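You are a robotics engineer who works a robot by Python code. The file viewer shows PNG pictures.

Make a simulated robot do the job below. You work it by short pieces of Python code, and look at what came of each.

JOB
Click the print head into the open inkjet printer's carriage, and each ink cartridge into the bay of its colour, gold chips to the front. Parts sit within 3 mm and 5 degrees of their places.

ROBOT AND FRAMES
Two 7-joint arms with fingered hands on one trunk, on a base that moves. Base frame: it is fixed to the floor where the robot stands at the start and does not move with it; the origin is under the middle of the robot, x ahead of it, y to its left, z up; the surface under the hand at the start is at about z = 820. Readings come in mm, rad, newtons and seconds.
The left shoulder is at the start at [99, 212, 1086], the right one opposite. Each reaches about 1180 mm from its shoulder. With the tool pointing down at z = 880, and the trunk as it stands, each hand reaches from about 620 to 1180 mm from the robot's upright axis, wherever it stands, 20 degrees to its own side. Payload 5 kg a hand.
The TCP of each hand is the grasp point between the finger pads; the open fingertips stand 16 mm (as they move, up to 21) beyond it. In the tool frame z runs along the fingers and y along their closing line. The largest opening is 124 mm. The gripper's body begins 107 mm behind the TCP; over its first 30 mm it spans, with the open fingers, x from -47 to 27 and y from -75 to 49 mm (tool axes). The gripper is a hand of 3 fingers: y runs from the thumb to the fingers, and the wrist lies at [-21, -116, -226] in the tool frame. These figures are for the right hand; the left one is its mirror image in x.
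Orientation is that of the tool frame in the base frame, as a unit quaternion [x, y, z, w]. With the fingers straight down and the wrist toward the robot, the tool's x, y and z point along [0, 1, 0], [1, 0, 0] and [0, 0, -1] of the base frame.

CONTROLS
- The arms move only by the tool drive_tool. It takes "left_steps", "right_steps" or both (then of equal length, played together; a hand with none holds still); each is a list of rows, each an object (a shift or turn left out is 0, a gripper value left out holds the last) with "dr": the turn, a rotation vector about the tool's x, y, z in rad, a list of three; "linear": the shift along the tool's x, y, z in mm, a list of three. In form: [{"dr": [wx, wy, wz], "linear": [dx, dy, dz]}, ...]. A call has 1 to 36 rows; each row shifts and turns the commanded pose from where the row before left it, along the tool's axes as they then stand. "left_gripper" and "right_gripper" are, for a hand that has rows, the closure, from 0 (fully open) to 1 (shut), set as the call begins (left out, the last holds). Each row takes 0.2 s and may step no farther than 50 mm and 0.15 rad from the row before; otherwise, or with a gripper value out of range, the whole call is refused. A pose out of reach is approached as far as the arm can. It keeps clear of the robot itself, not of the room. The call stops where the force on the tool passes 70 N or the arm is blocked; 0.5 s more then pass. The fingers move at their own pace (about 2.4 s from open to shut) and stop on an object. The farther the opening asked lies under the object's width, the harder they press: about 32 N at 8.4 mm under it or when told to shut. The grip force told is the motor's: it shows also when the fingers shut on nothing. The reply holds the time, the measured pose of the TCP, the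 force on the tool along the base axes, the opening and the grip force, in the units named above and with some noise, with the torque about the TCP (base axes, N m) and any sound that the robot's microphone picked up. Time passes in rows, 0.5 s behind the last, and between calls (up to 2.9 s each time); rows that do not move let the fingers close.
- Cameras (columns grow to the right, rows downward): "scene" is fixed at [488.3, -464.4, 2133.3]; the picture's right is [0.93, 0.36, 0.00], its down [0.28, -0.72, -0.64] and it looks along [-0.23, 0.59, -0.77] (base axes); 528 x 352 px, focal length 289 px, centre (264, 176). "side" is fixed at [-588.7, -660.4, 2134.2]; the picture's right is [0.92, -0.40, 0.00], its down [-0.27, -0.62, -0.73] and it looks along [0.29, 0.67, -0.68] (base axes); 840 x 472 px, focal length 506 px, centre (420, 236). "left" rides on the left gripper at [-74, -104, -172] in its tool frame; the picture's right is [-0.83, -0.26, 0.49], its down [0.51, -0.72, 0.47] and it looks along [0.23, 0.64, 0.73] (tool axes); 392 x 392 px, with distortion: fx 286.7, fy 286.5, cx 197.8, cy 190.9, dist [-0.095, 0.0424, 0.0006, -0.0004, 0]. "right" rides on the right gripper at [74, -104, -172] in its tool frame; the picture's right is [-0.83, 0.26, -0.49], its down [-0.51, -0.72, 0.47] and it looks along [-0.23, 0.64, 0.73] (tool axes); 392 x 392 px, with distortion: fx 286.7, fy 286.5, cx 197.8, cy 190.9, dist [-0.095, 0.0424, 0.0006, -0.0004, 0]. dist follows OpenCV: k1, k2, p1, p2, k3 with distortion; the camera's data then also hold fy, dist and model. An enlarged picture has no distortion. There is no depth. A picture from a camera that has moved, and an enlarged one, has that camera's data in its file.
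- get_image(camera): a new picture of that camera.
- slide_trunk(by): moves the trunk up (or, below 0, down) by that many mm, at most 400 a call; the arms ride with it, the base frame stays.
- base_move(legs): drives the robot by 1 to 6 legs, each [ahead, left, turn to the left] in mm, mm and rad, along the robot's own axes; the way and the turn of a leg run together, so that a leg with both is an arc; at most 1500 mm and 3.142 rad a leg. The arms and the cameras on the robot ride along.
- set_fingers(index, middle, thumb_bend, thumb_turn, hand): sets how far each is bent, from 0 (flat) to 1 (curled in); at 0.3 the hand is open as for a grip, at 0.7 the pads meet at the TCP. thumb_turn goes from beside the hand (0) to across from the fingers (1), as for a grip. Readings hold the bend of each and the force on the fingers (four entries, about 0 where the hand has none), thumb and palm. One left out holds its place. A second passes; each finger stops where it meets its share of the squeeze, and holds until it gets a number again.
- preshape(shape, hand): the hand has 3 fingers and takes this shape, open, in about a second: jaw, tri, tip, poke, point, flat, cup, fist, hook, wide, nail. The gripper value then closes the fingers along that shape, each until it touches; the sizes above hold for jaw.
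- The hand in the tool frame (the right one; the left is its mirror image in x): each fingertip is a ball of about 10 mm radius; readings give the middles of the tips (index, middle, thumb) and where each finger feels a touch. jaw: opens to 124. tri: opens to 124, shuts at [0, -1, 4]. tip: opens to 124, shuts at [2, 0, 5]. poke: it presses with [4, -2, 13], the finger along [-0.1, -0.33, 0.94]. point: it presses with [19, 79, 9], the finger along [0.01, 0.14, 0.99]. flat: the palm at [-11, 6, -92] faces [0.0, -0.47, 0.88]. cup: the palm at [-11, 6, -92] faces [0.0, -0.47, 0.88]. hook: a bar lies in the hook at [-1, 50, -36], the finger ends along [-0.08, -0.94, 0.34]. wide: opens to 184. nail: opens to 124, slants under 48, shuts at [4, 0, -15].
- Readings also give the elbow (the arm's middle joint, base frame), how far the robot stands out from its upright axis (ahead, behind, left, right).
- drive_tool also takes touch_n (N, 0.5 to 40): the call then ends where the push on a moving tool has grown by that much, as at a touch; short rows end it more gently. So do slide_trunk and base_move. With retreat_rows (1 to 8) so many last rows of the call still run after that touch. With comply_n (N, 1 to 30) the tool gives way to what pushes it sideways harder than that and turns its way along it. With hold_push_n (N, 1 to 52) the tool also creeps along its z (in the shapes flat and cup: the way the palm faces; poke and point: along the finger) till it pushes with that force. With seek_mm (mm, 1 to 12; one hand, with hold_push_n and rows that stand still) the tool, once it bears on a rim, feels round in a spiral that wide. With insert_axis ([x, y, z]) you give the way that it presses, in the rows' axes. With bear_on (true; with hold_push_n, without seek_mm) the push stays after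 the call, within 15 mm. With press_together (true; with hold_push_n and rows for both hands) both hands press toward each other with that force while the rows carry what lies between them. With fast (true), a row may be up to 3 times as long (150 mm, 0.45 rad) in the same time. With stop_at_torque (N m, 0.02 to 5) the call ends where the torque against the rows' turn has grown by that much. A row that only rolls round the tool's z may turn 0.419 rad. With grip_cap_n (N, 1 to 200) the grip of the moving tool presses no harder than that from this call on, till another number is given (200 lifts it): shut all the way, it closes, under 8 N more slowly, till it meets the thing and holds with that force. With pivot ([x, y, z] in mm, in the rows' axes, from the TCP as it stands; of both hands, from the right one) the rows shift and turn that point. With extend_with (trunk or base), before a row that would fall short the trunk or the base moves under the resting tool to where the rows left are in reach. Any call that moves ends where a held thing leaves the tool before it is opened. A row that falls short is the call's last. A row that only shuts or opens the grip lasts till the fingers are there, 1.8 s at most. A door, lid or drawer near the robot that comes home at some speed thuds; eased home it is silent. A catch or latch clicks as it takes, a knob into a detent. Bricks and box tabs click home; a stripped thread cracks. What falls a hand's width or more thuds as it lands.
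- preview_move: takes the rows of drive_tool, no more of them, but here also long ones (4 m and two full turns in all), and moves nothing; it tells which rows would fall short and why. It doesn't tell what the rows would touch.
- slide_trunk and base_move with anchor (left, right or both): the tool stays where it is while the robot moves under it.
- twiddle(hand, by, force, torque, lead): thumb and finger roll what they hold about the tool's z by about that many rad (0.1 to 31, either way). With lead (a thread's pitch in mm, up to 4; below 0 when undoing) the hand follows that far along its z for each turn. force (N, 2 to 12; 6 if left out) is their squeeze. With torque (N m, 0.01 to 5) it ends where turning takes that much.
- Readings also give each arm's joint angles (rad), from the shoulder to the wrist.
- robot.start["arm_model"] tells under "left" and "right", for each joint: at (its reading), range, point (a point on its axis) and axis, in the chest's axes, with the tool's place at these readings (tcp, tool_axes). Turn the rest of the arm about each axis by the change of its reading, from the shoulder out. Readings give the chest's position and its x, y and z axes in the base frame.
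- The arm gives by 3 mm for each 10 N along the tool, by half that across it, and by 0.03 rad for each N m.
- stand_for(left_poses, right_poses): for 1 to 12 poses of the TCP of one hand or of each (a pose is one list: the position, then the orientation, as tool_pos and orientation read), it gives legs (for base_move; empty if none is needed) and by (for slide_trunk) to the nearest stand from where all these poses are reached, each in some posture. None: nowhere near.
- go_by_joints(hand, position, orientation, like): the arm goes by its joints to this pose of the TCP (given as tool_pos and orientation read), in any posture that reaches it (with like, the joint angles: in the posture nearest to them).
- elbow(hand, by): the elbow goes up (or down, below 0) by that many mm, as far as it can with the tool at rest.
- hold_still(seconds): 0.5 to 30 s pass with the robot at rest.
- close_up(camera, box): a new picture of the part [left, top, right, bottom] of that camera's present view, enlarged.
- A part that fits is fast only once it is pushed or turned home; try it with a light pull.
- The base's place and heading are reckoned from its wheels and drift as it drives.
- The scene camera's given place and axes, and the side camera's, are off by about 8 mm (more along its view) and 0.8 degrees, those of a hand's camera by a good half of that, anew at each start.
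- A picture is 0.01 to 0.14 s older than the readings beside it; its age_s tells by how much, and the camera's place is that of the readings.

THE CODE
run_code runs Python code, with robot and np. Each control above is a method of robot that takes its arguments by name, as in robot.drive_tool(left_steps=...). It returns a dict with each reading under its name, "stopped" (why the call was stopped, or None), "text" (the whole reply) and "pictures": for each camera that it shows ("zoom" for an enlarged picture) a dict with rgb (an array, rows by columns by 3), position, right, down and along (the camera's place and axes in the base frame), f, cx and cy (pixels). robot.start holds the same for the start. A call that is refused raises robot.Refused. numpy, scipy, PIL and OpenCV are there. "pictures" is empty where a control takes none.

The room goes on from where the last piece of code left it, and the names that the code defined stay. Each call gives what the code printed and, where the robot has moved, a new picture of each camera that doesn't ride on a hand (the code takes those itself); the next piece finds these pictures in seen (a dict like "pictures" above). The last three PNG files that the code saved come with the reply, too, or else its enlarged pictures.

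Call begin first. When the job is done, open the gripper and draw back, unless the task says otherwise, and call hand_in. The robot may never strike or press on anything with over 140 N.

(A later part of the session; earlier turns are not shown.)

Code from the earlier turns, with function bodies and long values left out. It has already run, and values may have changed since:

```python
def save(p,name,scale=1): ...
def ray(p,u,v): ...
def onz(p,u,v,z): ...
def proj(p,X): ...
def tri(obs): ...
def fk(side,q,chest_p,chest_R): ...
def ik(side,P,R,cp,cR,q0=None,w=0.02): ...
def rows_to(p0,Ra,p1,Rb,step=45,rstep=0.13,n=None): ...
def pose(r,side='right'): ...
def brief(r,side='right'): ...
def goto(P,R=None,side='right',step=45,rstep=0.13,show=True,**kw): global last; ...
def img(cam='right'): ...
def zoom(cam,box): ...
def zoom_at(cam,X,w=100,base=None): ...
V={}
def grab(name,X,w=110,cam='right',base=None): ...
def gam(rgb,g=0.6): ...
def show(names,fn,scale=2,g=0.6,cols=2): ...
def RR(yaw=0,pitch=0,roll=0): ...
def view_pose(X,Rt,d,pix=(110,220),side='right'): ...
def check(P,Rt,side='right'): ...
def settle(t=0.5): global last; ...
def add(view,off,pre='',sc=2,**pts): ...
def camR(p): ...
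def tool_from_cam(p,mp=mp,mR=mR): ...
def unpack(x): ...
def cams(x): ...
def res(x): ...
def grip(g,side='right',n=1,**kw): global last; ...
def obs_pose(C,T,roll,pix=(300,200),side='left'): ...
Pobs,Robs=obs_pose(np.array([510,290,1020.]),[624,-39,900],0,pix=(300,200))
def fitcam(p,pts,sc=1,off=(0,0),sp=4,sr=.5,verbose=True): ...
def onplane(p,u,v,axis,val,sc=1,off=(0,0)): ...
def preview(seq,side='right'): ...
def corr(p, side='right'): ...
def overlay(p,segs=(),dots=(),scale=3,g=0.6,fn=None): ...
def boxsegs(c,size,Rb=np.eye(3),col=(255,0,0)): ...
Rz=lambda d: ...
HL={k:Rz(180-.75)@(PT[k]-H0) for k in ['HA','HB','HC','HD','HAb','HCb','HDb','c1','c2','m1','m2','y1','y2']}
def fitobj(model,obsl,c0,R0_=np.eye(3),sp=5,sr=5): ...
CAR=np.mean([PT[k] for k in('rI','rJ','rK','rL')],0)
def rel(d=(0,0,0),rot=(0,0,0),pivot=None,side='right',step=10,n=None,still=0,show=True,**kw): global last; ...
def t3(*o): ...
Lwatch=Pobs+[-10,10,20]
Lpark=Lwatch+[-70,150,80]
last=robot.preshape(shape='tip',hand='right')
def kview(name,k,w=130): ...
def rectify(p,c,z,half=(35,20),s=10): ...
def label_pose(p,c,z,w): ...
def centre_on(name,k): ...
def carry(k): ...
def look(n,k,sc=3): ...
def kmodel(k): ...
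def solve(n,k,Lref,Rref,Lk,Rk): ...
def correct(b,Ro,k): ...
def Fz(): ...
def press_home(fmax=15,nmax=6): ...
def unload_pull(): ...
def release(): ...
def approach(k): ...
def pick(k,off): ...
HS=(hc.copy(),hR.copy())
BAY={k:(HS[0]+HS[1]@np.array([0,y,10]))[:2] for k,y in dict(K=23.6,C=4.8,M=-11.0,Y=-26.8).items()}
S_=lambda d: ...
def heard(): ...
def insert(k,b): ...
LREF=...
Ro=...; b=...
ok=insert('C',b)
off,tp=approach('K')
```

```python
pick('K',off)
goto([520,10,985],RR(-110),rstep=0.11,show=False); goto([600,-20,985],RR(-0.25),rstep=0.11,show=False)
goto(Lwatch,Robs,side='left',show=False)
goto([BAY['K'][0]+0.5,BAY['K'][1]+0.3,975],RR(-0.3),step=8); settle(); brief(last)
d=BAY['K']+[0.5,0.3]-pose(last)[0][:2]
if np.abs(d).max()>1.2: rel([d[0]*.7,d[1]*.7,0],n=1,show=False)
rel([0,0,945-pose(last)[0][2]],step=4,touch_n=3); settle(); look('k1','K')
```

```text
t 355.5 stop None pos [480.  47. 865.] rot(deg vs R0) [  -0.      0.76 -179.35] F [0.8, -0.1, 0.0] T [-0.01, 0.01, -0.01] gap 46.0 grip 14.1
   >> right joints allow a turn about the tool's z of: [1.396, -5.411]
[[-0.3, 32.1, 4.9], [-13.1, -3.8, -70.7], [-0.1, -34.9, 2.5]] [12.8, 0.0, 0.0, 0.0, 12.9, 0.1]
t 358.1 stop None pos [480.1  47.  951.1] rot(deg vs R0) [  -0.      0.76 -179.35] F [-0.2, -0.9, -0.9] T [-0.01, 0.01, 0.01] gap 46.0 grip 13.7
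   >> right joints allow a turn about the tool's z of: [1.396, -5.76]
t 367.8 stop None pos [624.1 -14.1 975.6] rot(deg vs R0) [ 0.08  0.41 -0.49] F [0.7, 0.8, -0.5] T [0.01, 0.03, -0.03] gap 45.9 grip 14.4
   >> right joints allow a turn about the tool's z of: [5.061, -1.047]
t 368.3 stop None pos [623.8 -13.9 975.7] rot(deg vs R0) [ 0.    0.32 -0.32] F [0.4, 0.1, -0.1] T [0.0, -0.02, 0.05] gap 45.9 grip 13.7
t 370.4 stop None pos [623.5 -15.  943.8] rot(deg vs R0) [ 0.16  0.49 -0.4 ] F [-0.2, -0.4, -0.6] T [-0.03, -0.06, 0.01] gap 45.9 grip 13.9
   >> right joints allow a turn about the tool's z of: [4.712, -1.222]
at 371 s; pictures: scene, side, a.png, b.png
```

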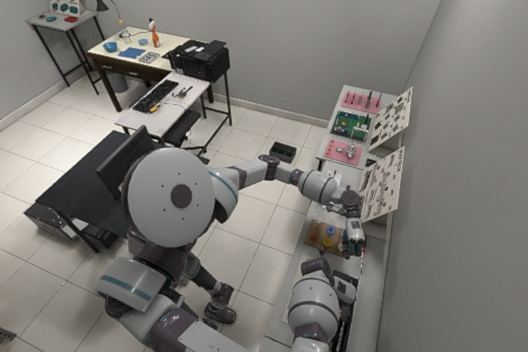

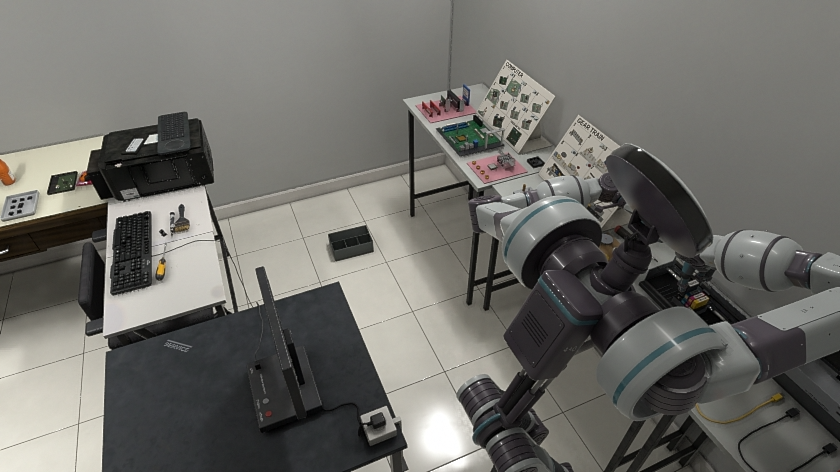

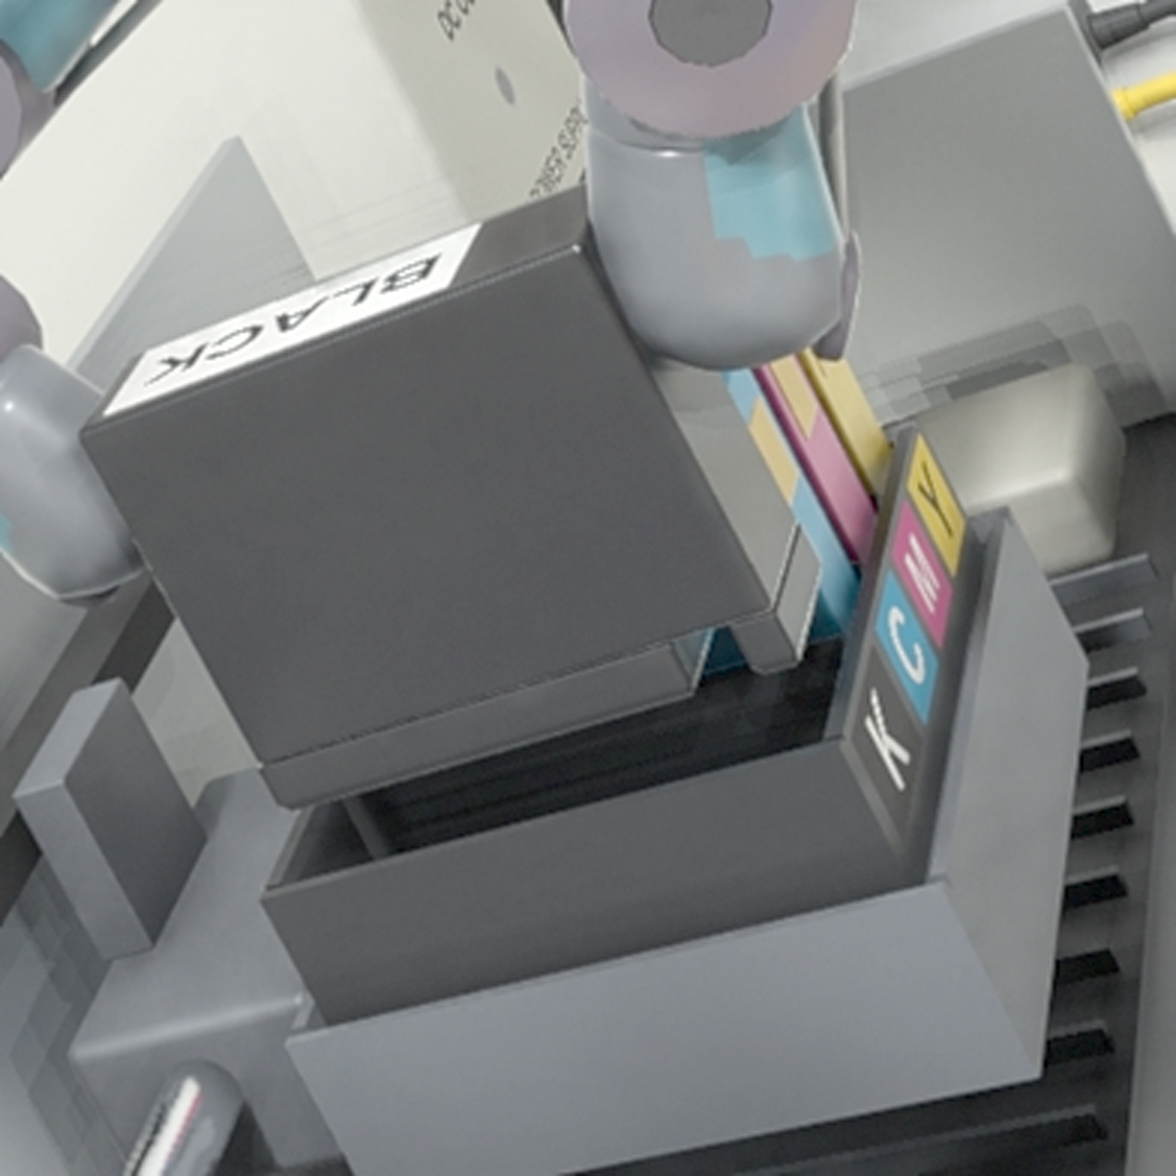

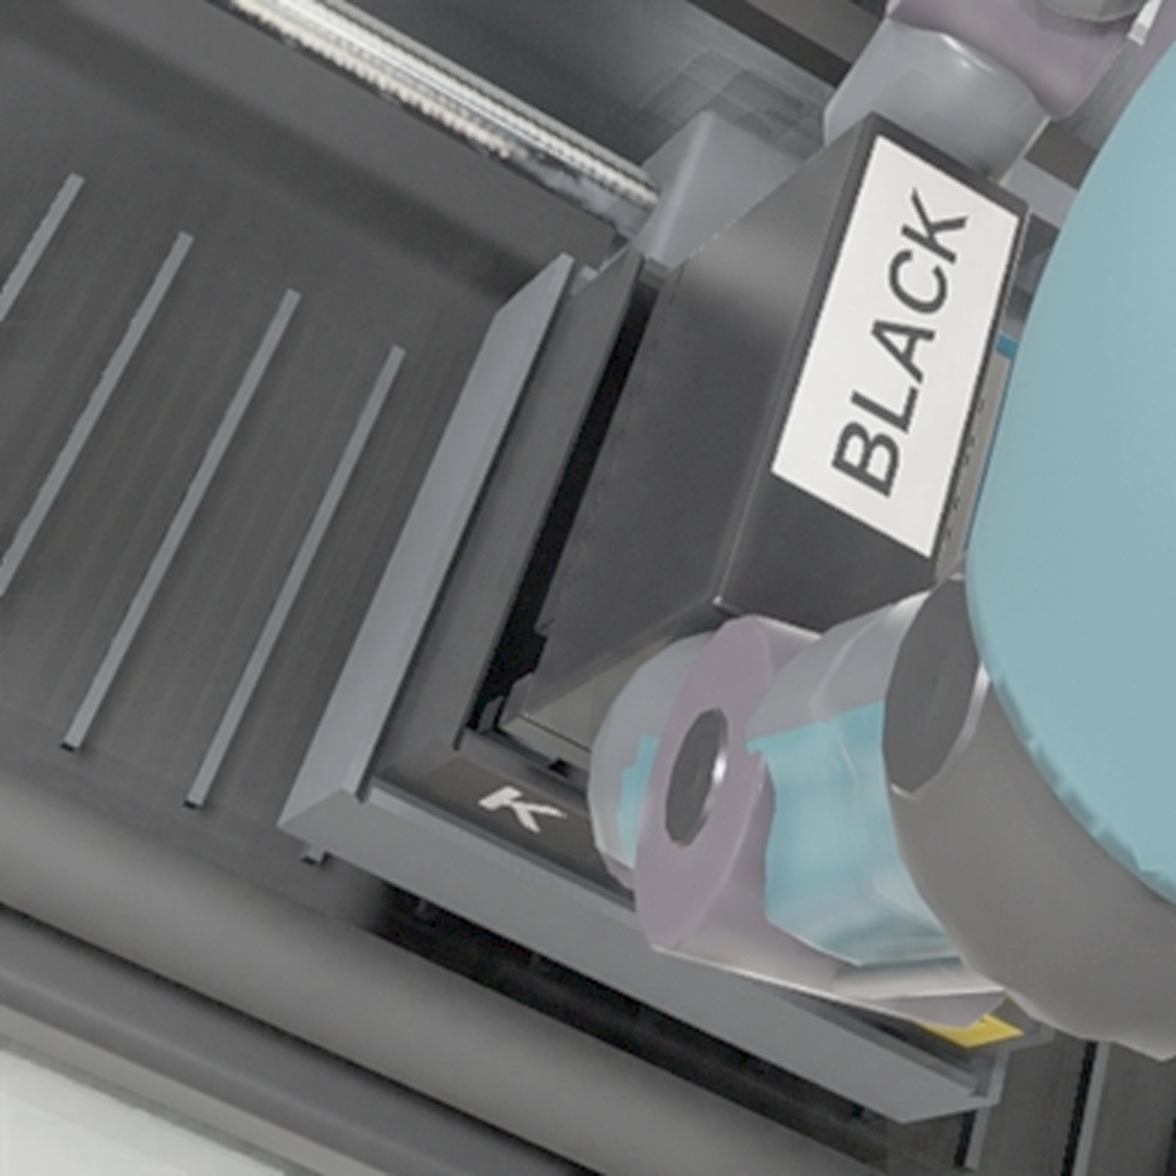

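```python
LREF=dict(rK=(286,1042),rI=(943,882),rJ=(1006,508),oG=(1040,1077),oH=(1089,663),tW=(152,948),tV=(205,834),tT=(14,795),sHD=(262,897),sHB=(846,741),sHA=(914,421))
b,Ro,Lc,Rc=solve('k1','K',LREF,
 dict(sHD=(633,248),sHB=(438,745),sYbb=(967,1049),sYtb=(1024,1032),rK=(564,252),rI=(338,788),oG=(278,825),oK=(497,314),oH=(902,1122),rJ=(1000,1099)),
 dict(bBL=(283,810),bFL=(800,666),bFR=(823,564),tBL=(81,434),lBL=(103,416),lFL=(450,287),lFR=(483,222),lBR=(143,352),tFL=(576,249)),
 dict(bFL=(498,729),tBL=(871,113),tBR=(1031,204),lBL=(879,135),lBR=(1019,218),lFL=(772,471),lFR=(930,557),tFL=(717,601)))
assert np.abs(BAY['K']-b[:2]).max()<3
correct(b,Ro,'K'); rel([0.4,0,899.6-b[2]],step=2,touch_n=3); settle(); look('k2','K')
```

```text
fitcam d [-0.6   5.81 -0.1 ] [-0.57 -0.02 -0.35] rms px 0.81
fitcam d [0.41 0.   0.07] [ 0.01 -0.04 -0.1 ] rms px 0.61
obj centre [622.7  -15.3  926.54] rot deg [ 0.92  0.92 -0.3 ] rms 1.29 sd [0.13 0.16 0.16] [0.4  0.23 0.22]
bottom centre [622.36 -14.96 905.25] error to bay [-1.93  0.21] tcp [623.9 -14.5 943.8]
correct [ 1.93 -0.21] [-0.94 -0.98 -0.04]
t 372.6 stop None pos [625.3 -13.  940. ] rot(deg vs R0) [-0.65 -0.49 -0.4 ] F [0.1, 0.4, 0.2] T [0.02, 0.01, -0.01] gap 45.9 grip 14.2
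   >> right joints allow a turn about the tool's z of: [4.712, -1.222]
at 373 s; pictures: scene, side, a.png, b.png
```

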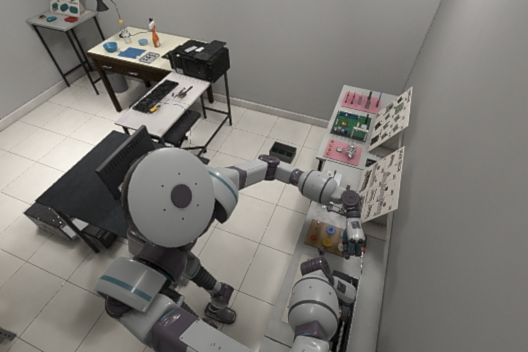

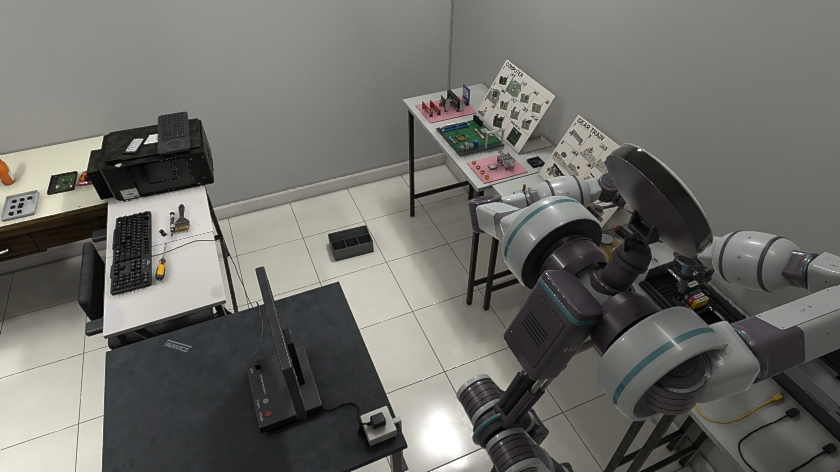

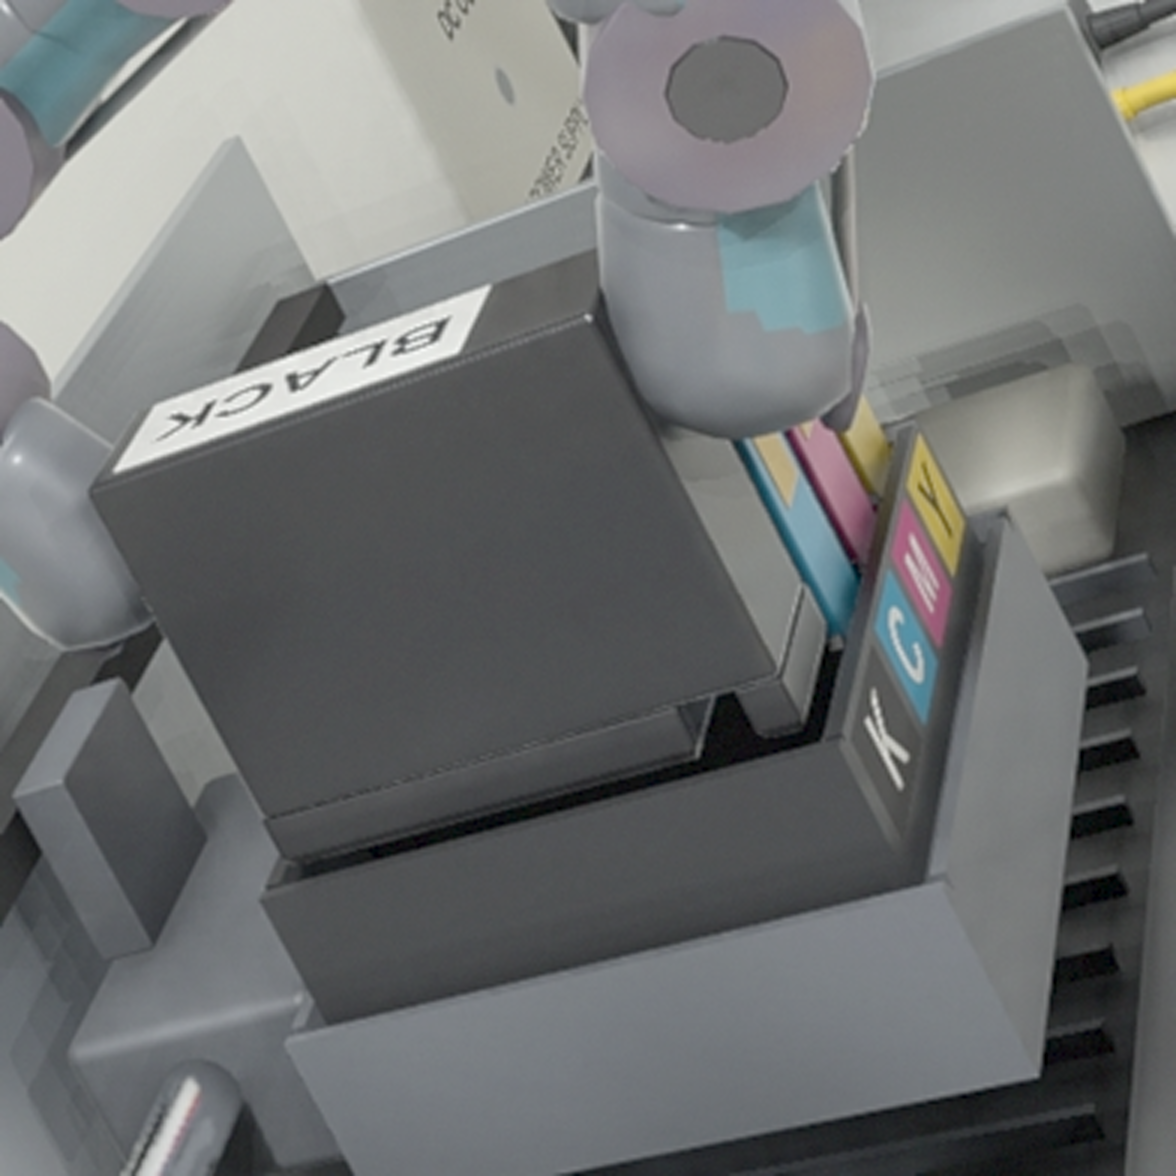

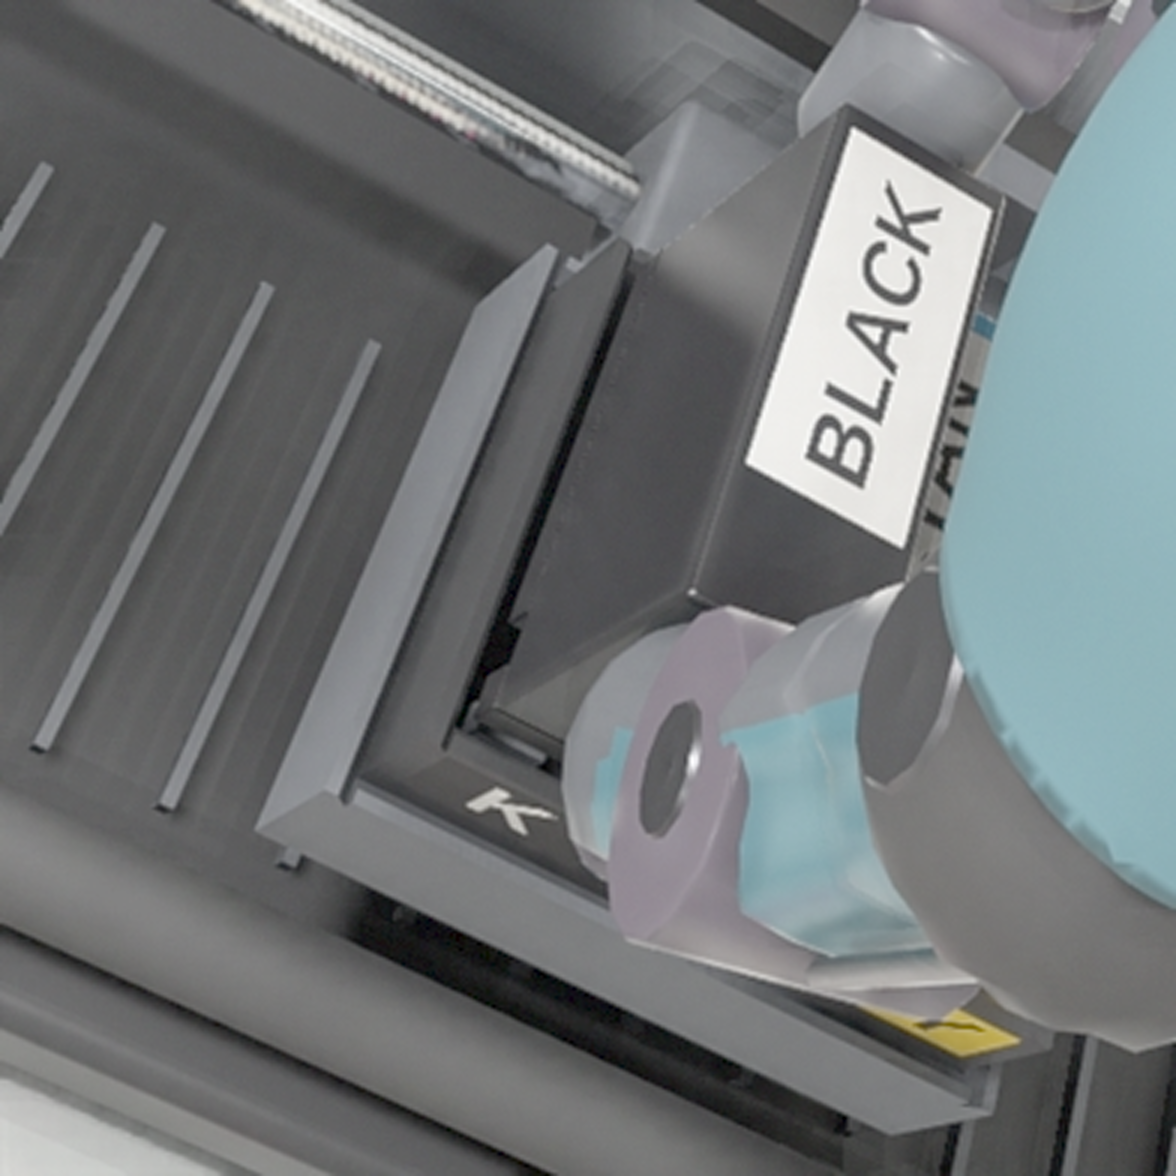

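```python
b,Ro,Lc,Rc=solve('k2','K',LREF,
 dict(sHD=(619,234),sHB=(426,747),sYbb=(962,1058),sYtb=(1020,1041),rK=(549,243),rI=(322,792),oG=(256,830),oK=(478,306),oH=(893,1134),rJ=(995,1112)),
 dict(bBL=(290,863),bFL=(806,730),bFR=(829,627),tBL=(91,492),lBL=(112,474),lFL=(459,353),lFR=(492,285),lBR=(152,406),tFL=(588,316)),
 dict(bFL=(473,721),tBL=(845,105),tBR=(1005,196),lBL=(853,127),lBR=(993,210),lFL=(746,463),lFR=(904,549),tFL=(692,593)))
ok=insert('K',b); print(ok)
grab('Lk3',[624,-39,903],90,cam='left'); grab('Rk3',[615,-10,900],135); show(['Lk3','Rk3'],'a.png')
```

```text
fitcam d [-0.5   5.71 -0.1 ] [-0.57 -0.02 -0.35] rms px 0.81
fitcam d [ 1.36 -1.06 -0.42] [ 0.04  0.09 -0.15] rms px 0.71
obj centre [624.73 -15.22 920.68] rot deg [ 0.22  0.4  -0.32] rms 1.25 sd [0.14 0.14 0.16] [0.38 0.25 0.23]
bottom centre [624.58 -15.14 899.38] error to bay [0.29 0.04] tcp [625.1 -13.  939.6]
t 375.6 stop None pos [625.3 -14.2 930.6] rot(deg vs R0) [-0.65 -0.49 -0.4 ] F [0.7, -0.1, 1.3] T [0.0, 0.0, 0.02] gap 45.8 grip 14.1
   >> right joints allow a turn about the tool's z of: [4.712, -1.222]
  in [625.2, -14.9, 930.9] [0.1, -0.4, 3.0] None []
  in [625.7, -15.5, 928.0] [0.3, 0.2, 2.0] None []
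  in [624.5, -14.4, 927.1] [0.4, -0.3, 0.9] None []
  in [623.8, -14.8, 924.3] [0.1, -0.6, 3.6] None []
  in [624.4, -13.9, 924.4] [1.0, 0.2, 6.3] None []
  in [625.6, -15.4, 922.4] [-0.3, 0.1, 8.2] None []
  in [624.8, -14.9, 921.3] [0.2, 0.5, 6.7] None []
  in [623.6, -15.4, 919.9] [-0.2, 0.1, 7.1] None ['heard: snap']
True
at 387 s; pictures: scene, side, a.png
```

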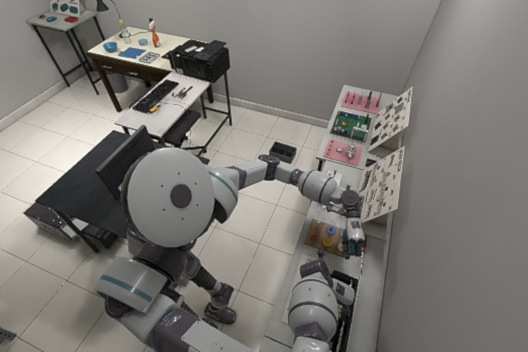

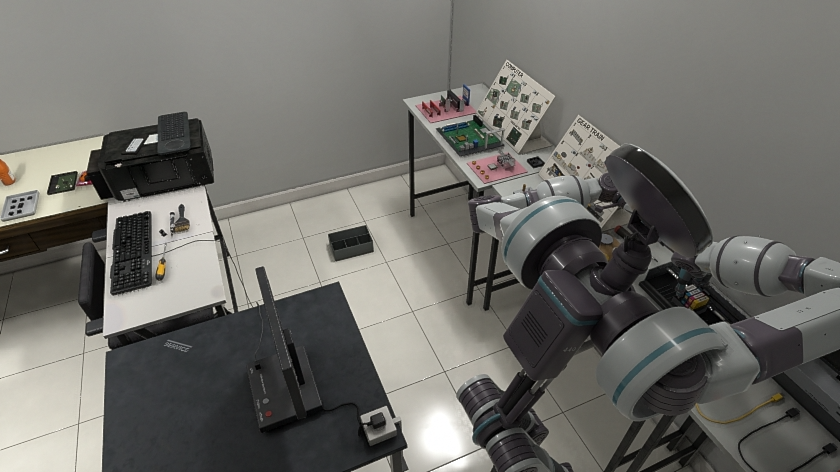

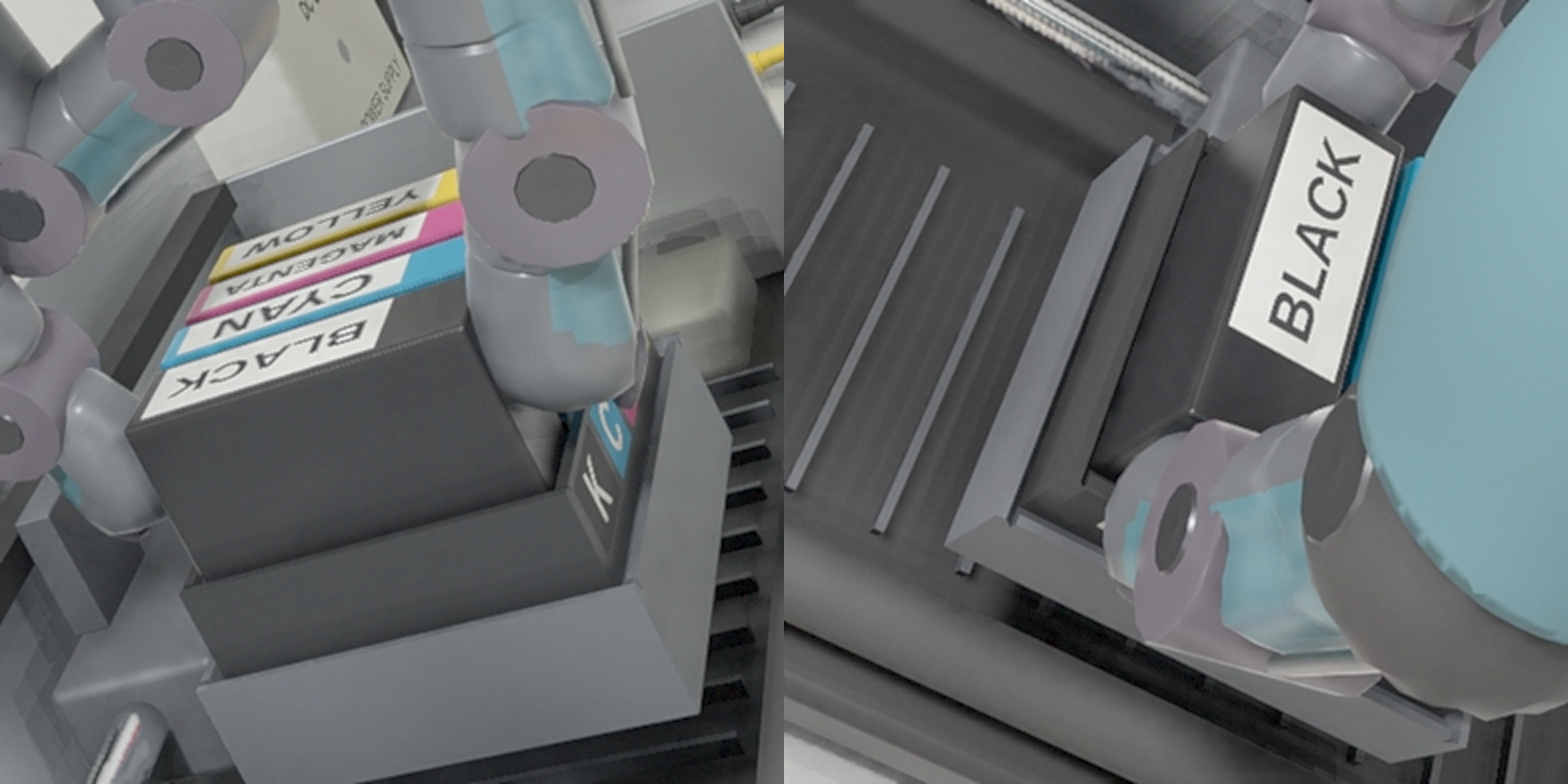

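```python
press_home(13); unload_pull(); release()
grip(0.2)
goto([560,-70,1000],RR(0,-5),show=False)
Pv=view_pose([624,-39,900],RR(0,-15),310,(105,215)); check(Pv,RR(0,-15))
goto(Pv,RR(0,-15)); settle(1.0)
grab('Lf',[624,-39,900],90,cam='left'); grab('Rf',[620,-39,897],115)
show(['Lf'],'a.png',scale=3); show(['Rf'],'b.png',scale=3,g=.55)
```

```text
press [623.8, -15.4, 919.6] [-0.4, -0.8, 8.5] None []
  press [623.8, -15.4, 919.5] [-0.7, -1.8, 10.4] None []
  press [626.4, -14.2, 919.0] [-0.2, -0.4, 13.0] None []
  press [626.5, -14.2, 918.7] [-0.5, -1.5, 16.8] None []
  up [626.6, -14.1, 919.1] [-0.6, -0.4, 11.2] []
  up [626.8, -14.3, 919.4] [-1.3, 1.4, 6.2] []
  up [626.7, -14.3, 919.5] [-0.1, -0.2, 4.6] []
  up [624.8, -15.1, 920.7] [-0.2, -0.1, -0.2] []
  up [624.8, -15.1, 920.7] [0.1, -0.1, -0.3] []
  up [624.8, -15.1, 920.9] [-0.4, -0.1, -2.6] []
t 402.0 stop None pos [624.3 -15.2 920.9] rot(deg vs R0) [-0.65 -0.49 -0.32] F [-0.5, -0.2, 0.0] T [-0.02, -0.01, -0.01] gap 62.2 grip 0.1
   >> right joints allow a turn about the tool's z of: [4.712, -1.222]
t 403.4 stop None pos [625.  -15.1 942.4] rot(deg vs R0) [-0.57 -0.41 -0.32] F [0.0, 0.2, -0.1] T [0.02, 0.02, -0.04] gap 62.2 grip 0.1
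   >> right joints allow a turn about the tool's z of: [4.712, -1.222]
P [ 557. -111.  987.] q [ 2.18  0.39 -2.07  2.37 -2.55  1.59 -0.99] err 0.0 margin 0.14 elbow [ 509. -514. 1364.] tips [[616.0, -111.0, 997.0], [538.0, -124.0, 1040.0], [500.0, -111.0, 968.0]]
t 408.6 stop None pos [ 557.6 -108.5  986. ] rot(deg vs R0) [ -0.16 -15.27   0.  ] F [-0.5, -0.3, 0.6] T [-0.02, 0.0, 0.01] gap 97.9 grip 0.1
   >> right joints allow a turn about the tool's z of: [4.712, -1.571]
at 410 s; pictures: scene, side, a.png, b.png
```

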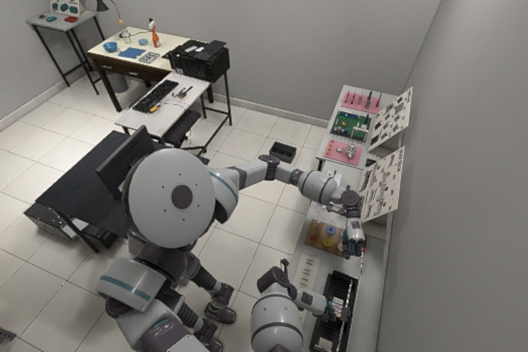

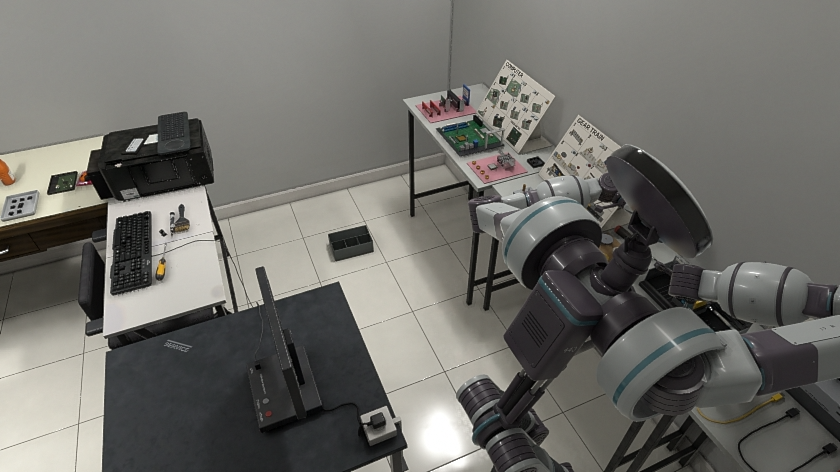

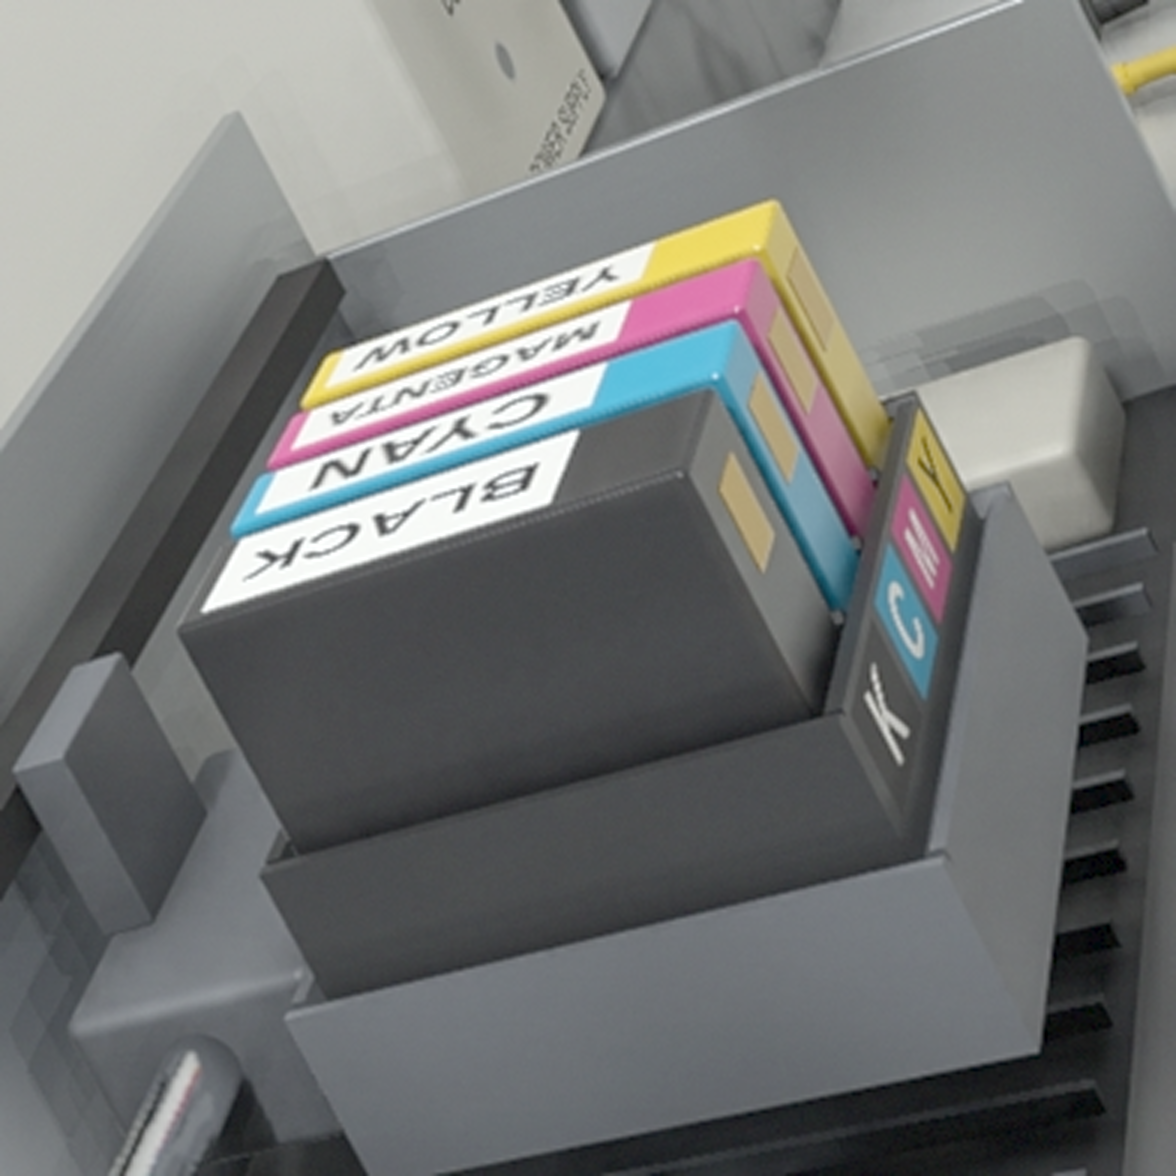

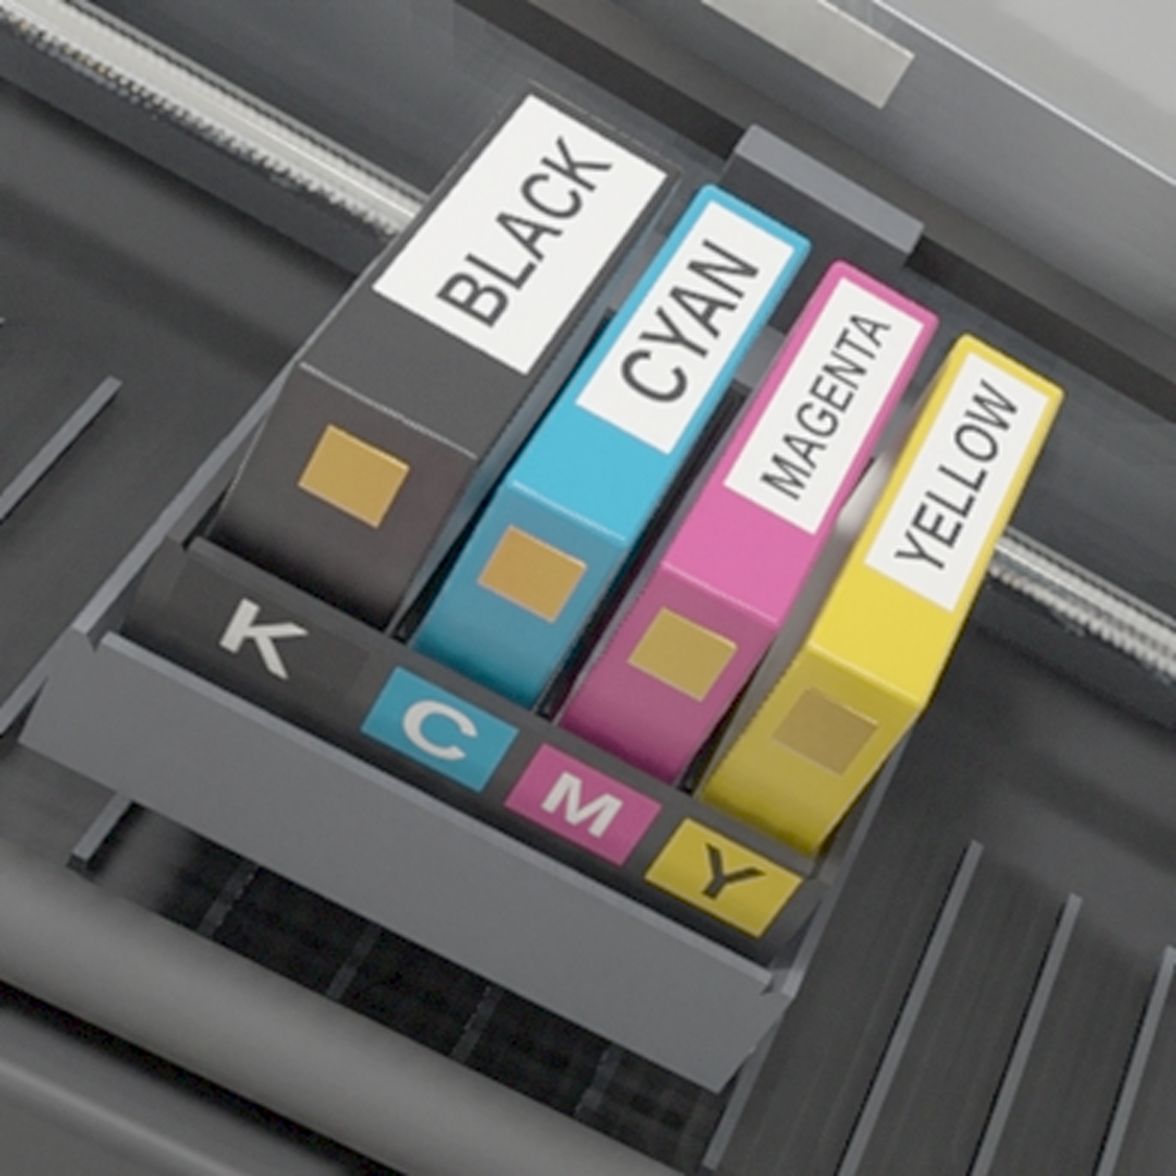

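```python
Lc=fitcam(V['Lf'],dict(rK=(286,1016),rI=(943,856),rJ=(1006,482),oG=(1040,1051),oH=(1089,637),tW=(152,922),tV=(205,808),tT=(14,769)),sc=3)
Rc=fitcam(corr(V['Rf']),dict(rI=(72,629),rJ=(795,996),oG=(17,737),oH=(718,1095),tT=(753,125),tU=(922,224)),sc=3,sp=1.2,sr=.2)
print('head'); hc,hR=fitobj(HL,[(Lc,dict(HD=(262,871),HB=(846,714),HA=(914,394)),3,(0,0)),(Rc,dict(HB=(168,536),Cta=(398,666),Ctb=(519,729),Cbb=(480,792),Cba=(360,729),Mta=(543,742),Mtb=(662,804),Mbb=(623,865),Mba=(504,804),Yta=(685,817),Ytb=(802,878),Ybb=(761,938),Yba=(645,877)),3,(0,0))],HS[0],HS[1])
print('carriage centre',CAR,'head bottom above floor',hc[2]-13.1-869.7)
F={'K':(dict(lBL=(200,613),lFL=(548,503),lFR=(581,429),tBL=(178,631),tFL=(680,472)),dict(lBL=(532,95),lBR=(667,174),lFL=(372,287),lFR=(526,374),tFL=(300,365),tFR=(476,459))),
   'C':(dict(lFL=(589,408),lFR=(608,362),lBL=(255,516),tFL=(716,376)),dict(lBL=(713,200),lBR=(797,249),lFL=(575,403),lFR=(668,455),tFL=(509,483),tFR=(625,541))),
   'M':(dict(lFL=(617,340),lFR=(634,300),lBL=(291,451),tFL=(743,309)),dict(lBL=(843,277),lBR=(924,324),lFL=(722,483),lFR=(812,534),tFL=(663,564),tFR=(776,622))),
   'Y':(dict(lFL=(641,279),lFR=(656,243),lBL=(324,391),tFL=(764,247)),dict(lBL=(971,351),lBR=(1050,397),lFL=(863,561),lFR=(951,611),tFL=(810,645),tFR=(920,701)))}
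for k,(l,r_) in F.items():
    c,Ro=fitobj(kmodel(k),[(Lc,l,3,(0,0)),(Rc,r_,3,(0,0))],np.r_[BAY[k],902.])
    print(k,'offset from bay centre',c[:2]-BAY[k],'bottom above bay floor',c[2]-21.3-(hc[2]-4.2))
goto(Lpark+[-30,0,60],Robs,side='left')
last=robot.preshape(shape='jaw',hand='left')
goto([570,-160,1090],RR(0)); last=robot.preshape(shape='jaw',hand='right'); grip(0.0,grip_cap_n=200)
settle(2); brief(last); brief(last,'left')
save(zoom('scene',[270,215,390,352]),'a.png',2)
save(img('right'),'b.png',2)
```

```text
fitcam d [-0.13  4.46  0.45] [-0.44 -0.02 -0.07] rms px 0.82
fitcam d [ 0.55 -0.13 -0.48] [-0.11 -0.07  0.  ] rms px 0.69
head
obj centre [624.25 -38.34 884.24] rot deg [0.31 0.09 0.18] rms 0.42 sd [0.13 0.13 0.15] [0.21 0.28 0.2 ]
carriage centre [624.41 -38.67 883.35] head bottom above floor 1.4420277504671049
obj centre [624.83 -15.07 902.11] rot deg [-0.18  0.18 -0.64] rms 0.74 sd [0.15 0.28 0.12] [0.73 0.25 0.29]
K offset from bay centre [0.54 0.1 ] bottom above bay floor 0.7658365905773508
obj centre [624.71 -33.9  902.19] rot deg [-1.02 -0.13 -0.75] rms 0.69 sd [0.17 0.49 0.15] [1.32 0.31 0.32]
C offset from bay centre [0.53 0.08] bottom above bay floor 0.8433052251825757
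obj centre [624.44 -49.72 902.27] rot deg [-0.77 -0.01 -0.52] rms 0.5 sd [0.16 0.41 0.13] [1.11 0.28 0.28]
M offset from bay centre [0.36 0.05] bottom above bay floor 0.9318195261403162
obj centre [624.36 -65.49 902.32] rot deg [-0.56  0.07 -0.66] rms 0.54 sd [0.17 0.42 0.13] [1.11 0.31 0.31]
Y offset from bay centre [0.37 0.08] bottom above bay floor 0.9823258900722749
t 411.2 stop None pos [ 540.9  303.5 1116.5] rot(deg vs R0) [-27.   -34.51 -62.64] F [0.4, 0.6, -0.2] T [-0.03, 0.01, -0.01] gap 0.0 grip 0.1
   >> left joints allow a turn about the tool's z of: [2.094, -3.84]
t 413.6 stop None pos [ 570.4 -160.1 1090.6] rot(deg vs R0) [0.16 0.16 0.08] F [-0.3, -0.5, 0.8] T [-0.02, 0.0, -0.02] gap 97.9 grip 0.0
   >> right joints allow a turn about the tool's z of: [5.061, -1.047]
t 416.9 stop None pos [ 570.2 -160.3 1090.5] rot(deg vs R0) [0.16 0.16 0.  ] F [-0.1, 0.3, 0.5] T [0.0, -0.03, -0.03] gap 123.4 grip 0.0
t 416.9 stop None pos [ 541.3  303.1 1114.6] rot(deg vs R0) [-27.08 -34.42 -62.64] F [0.1, -0.1, 0.2] T [0.02, 0.0, -0.01] gap 123.8 grip 0.1
at 417 s; pictures: scene, side, a.png, b.png
```

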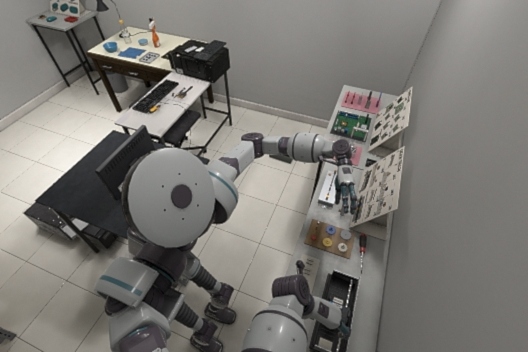

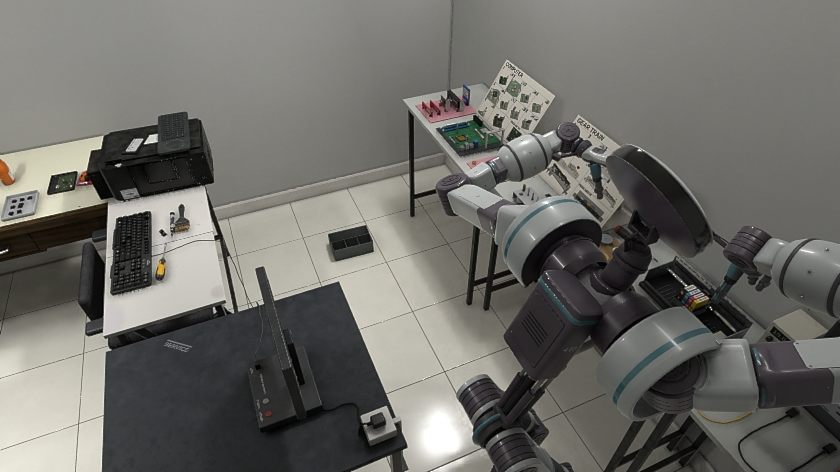

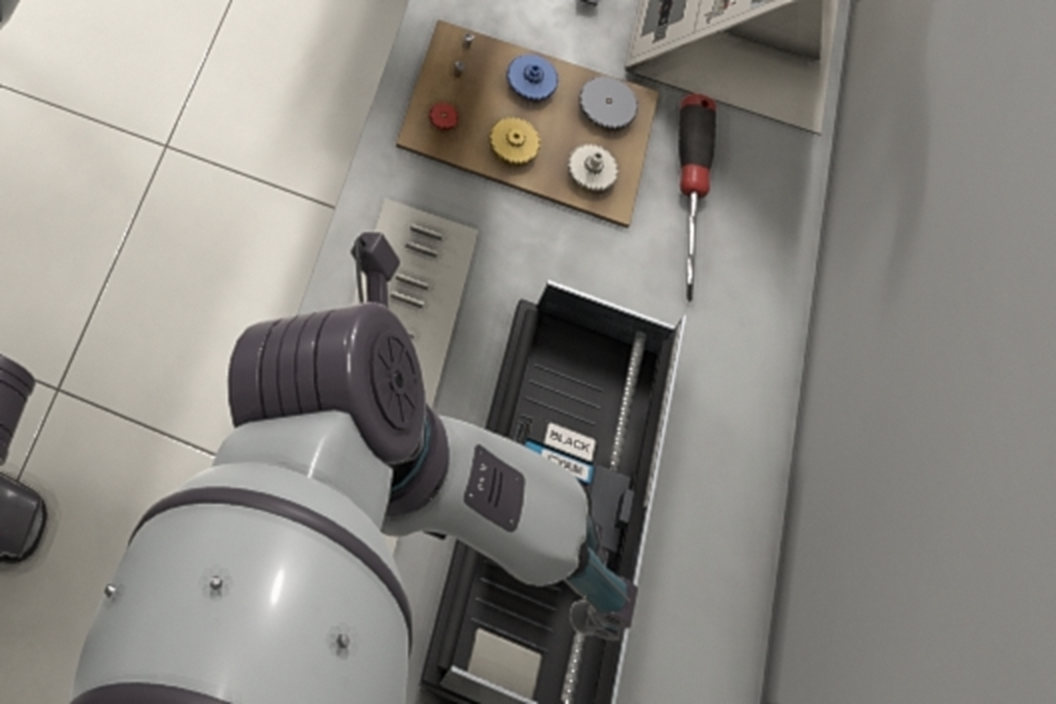

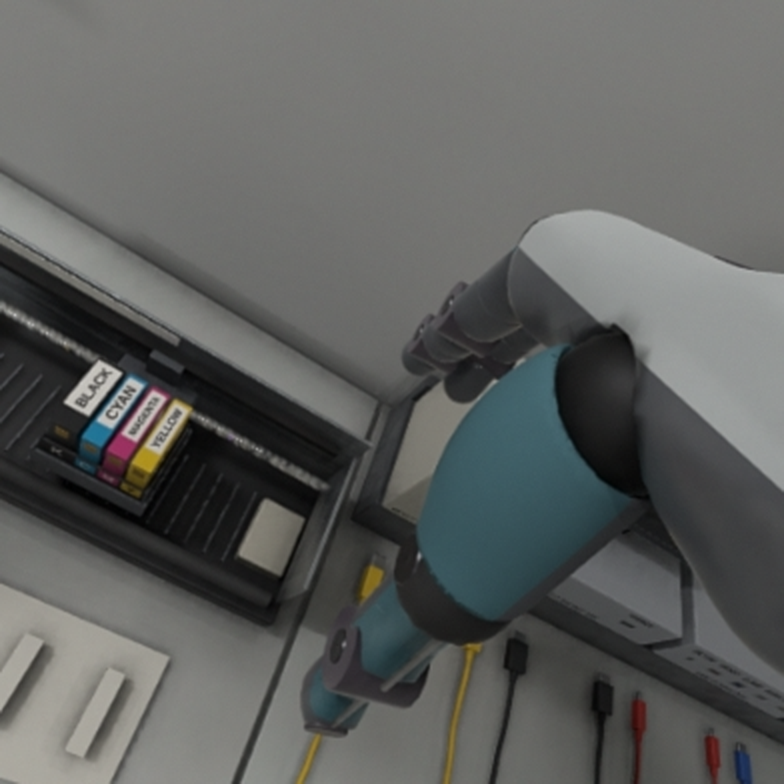

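Request:
hand_in()

```text
Handed in.
```

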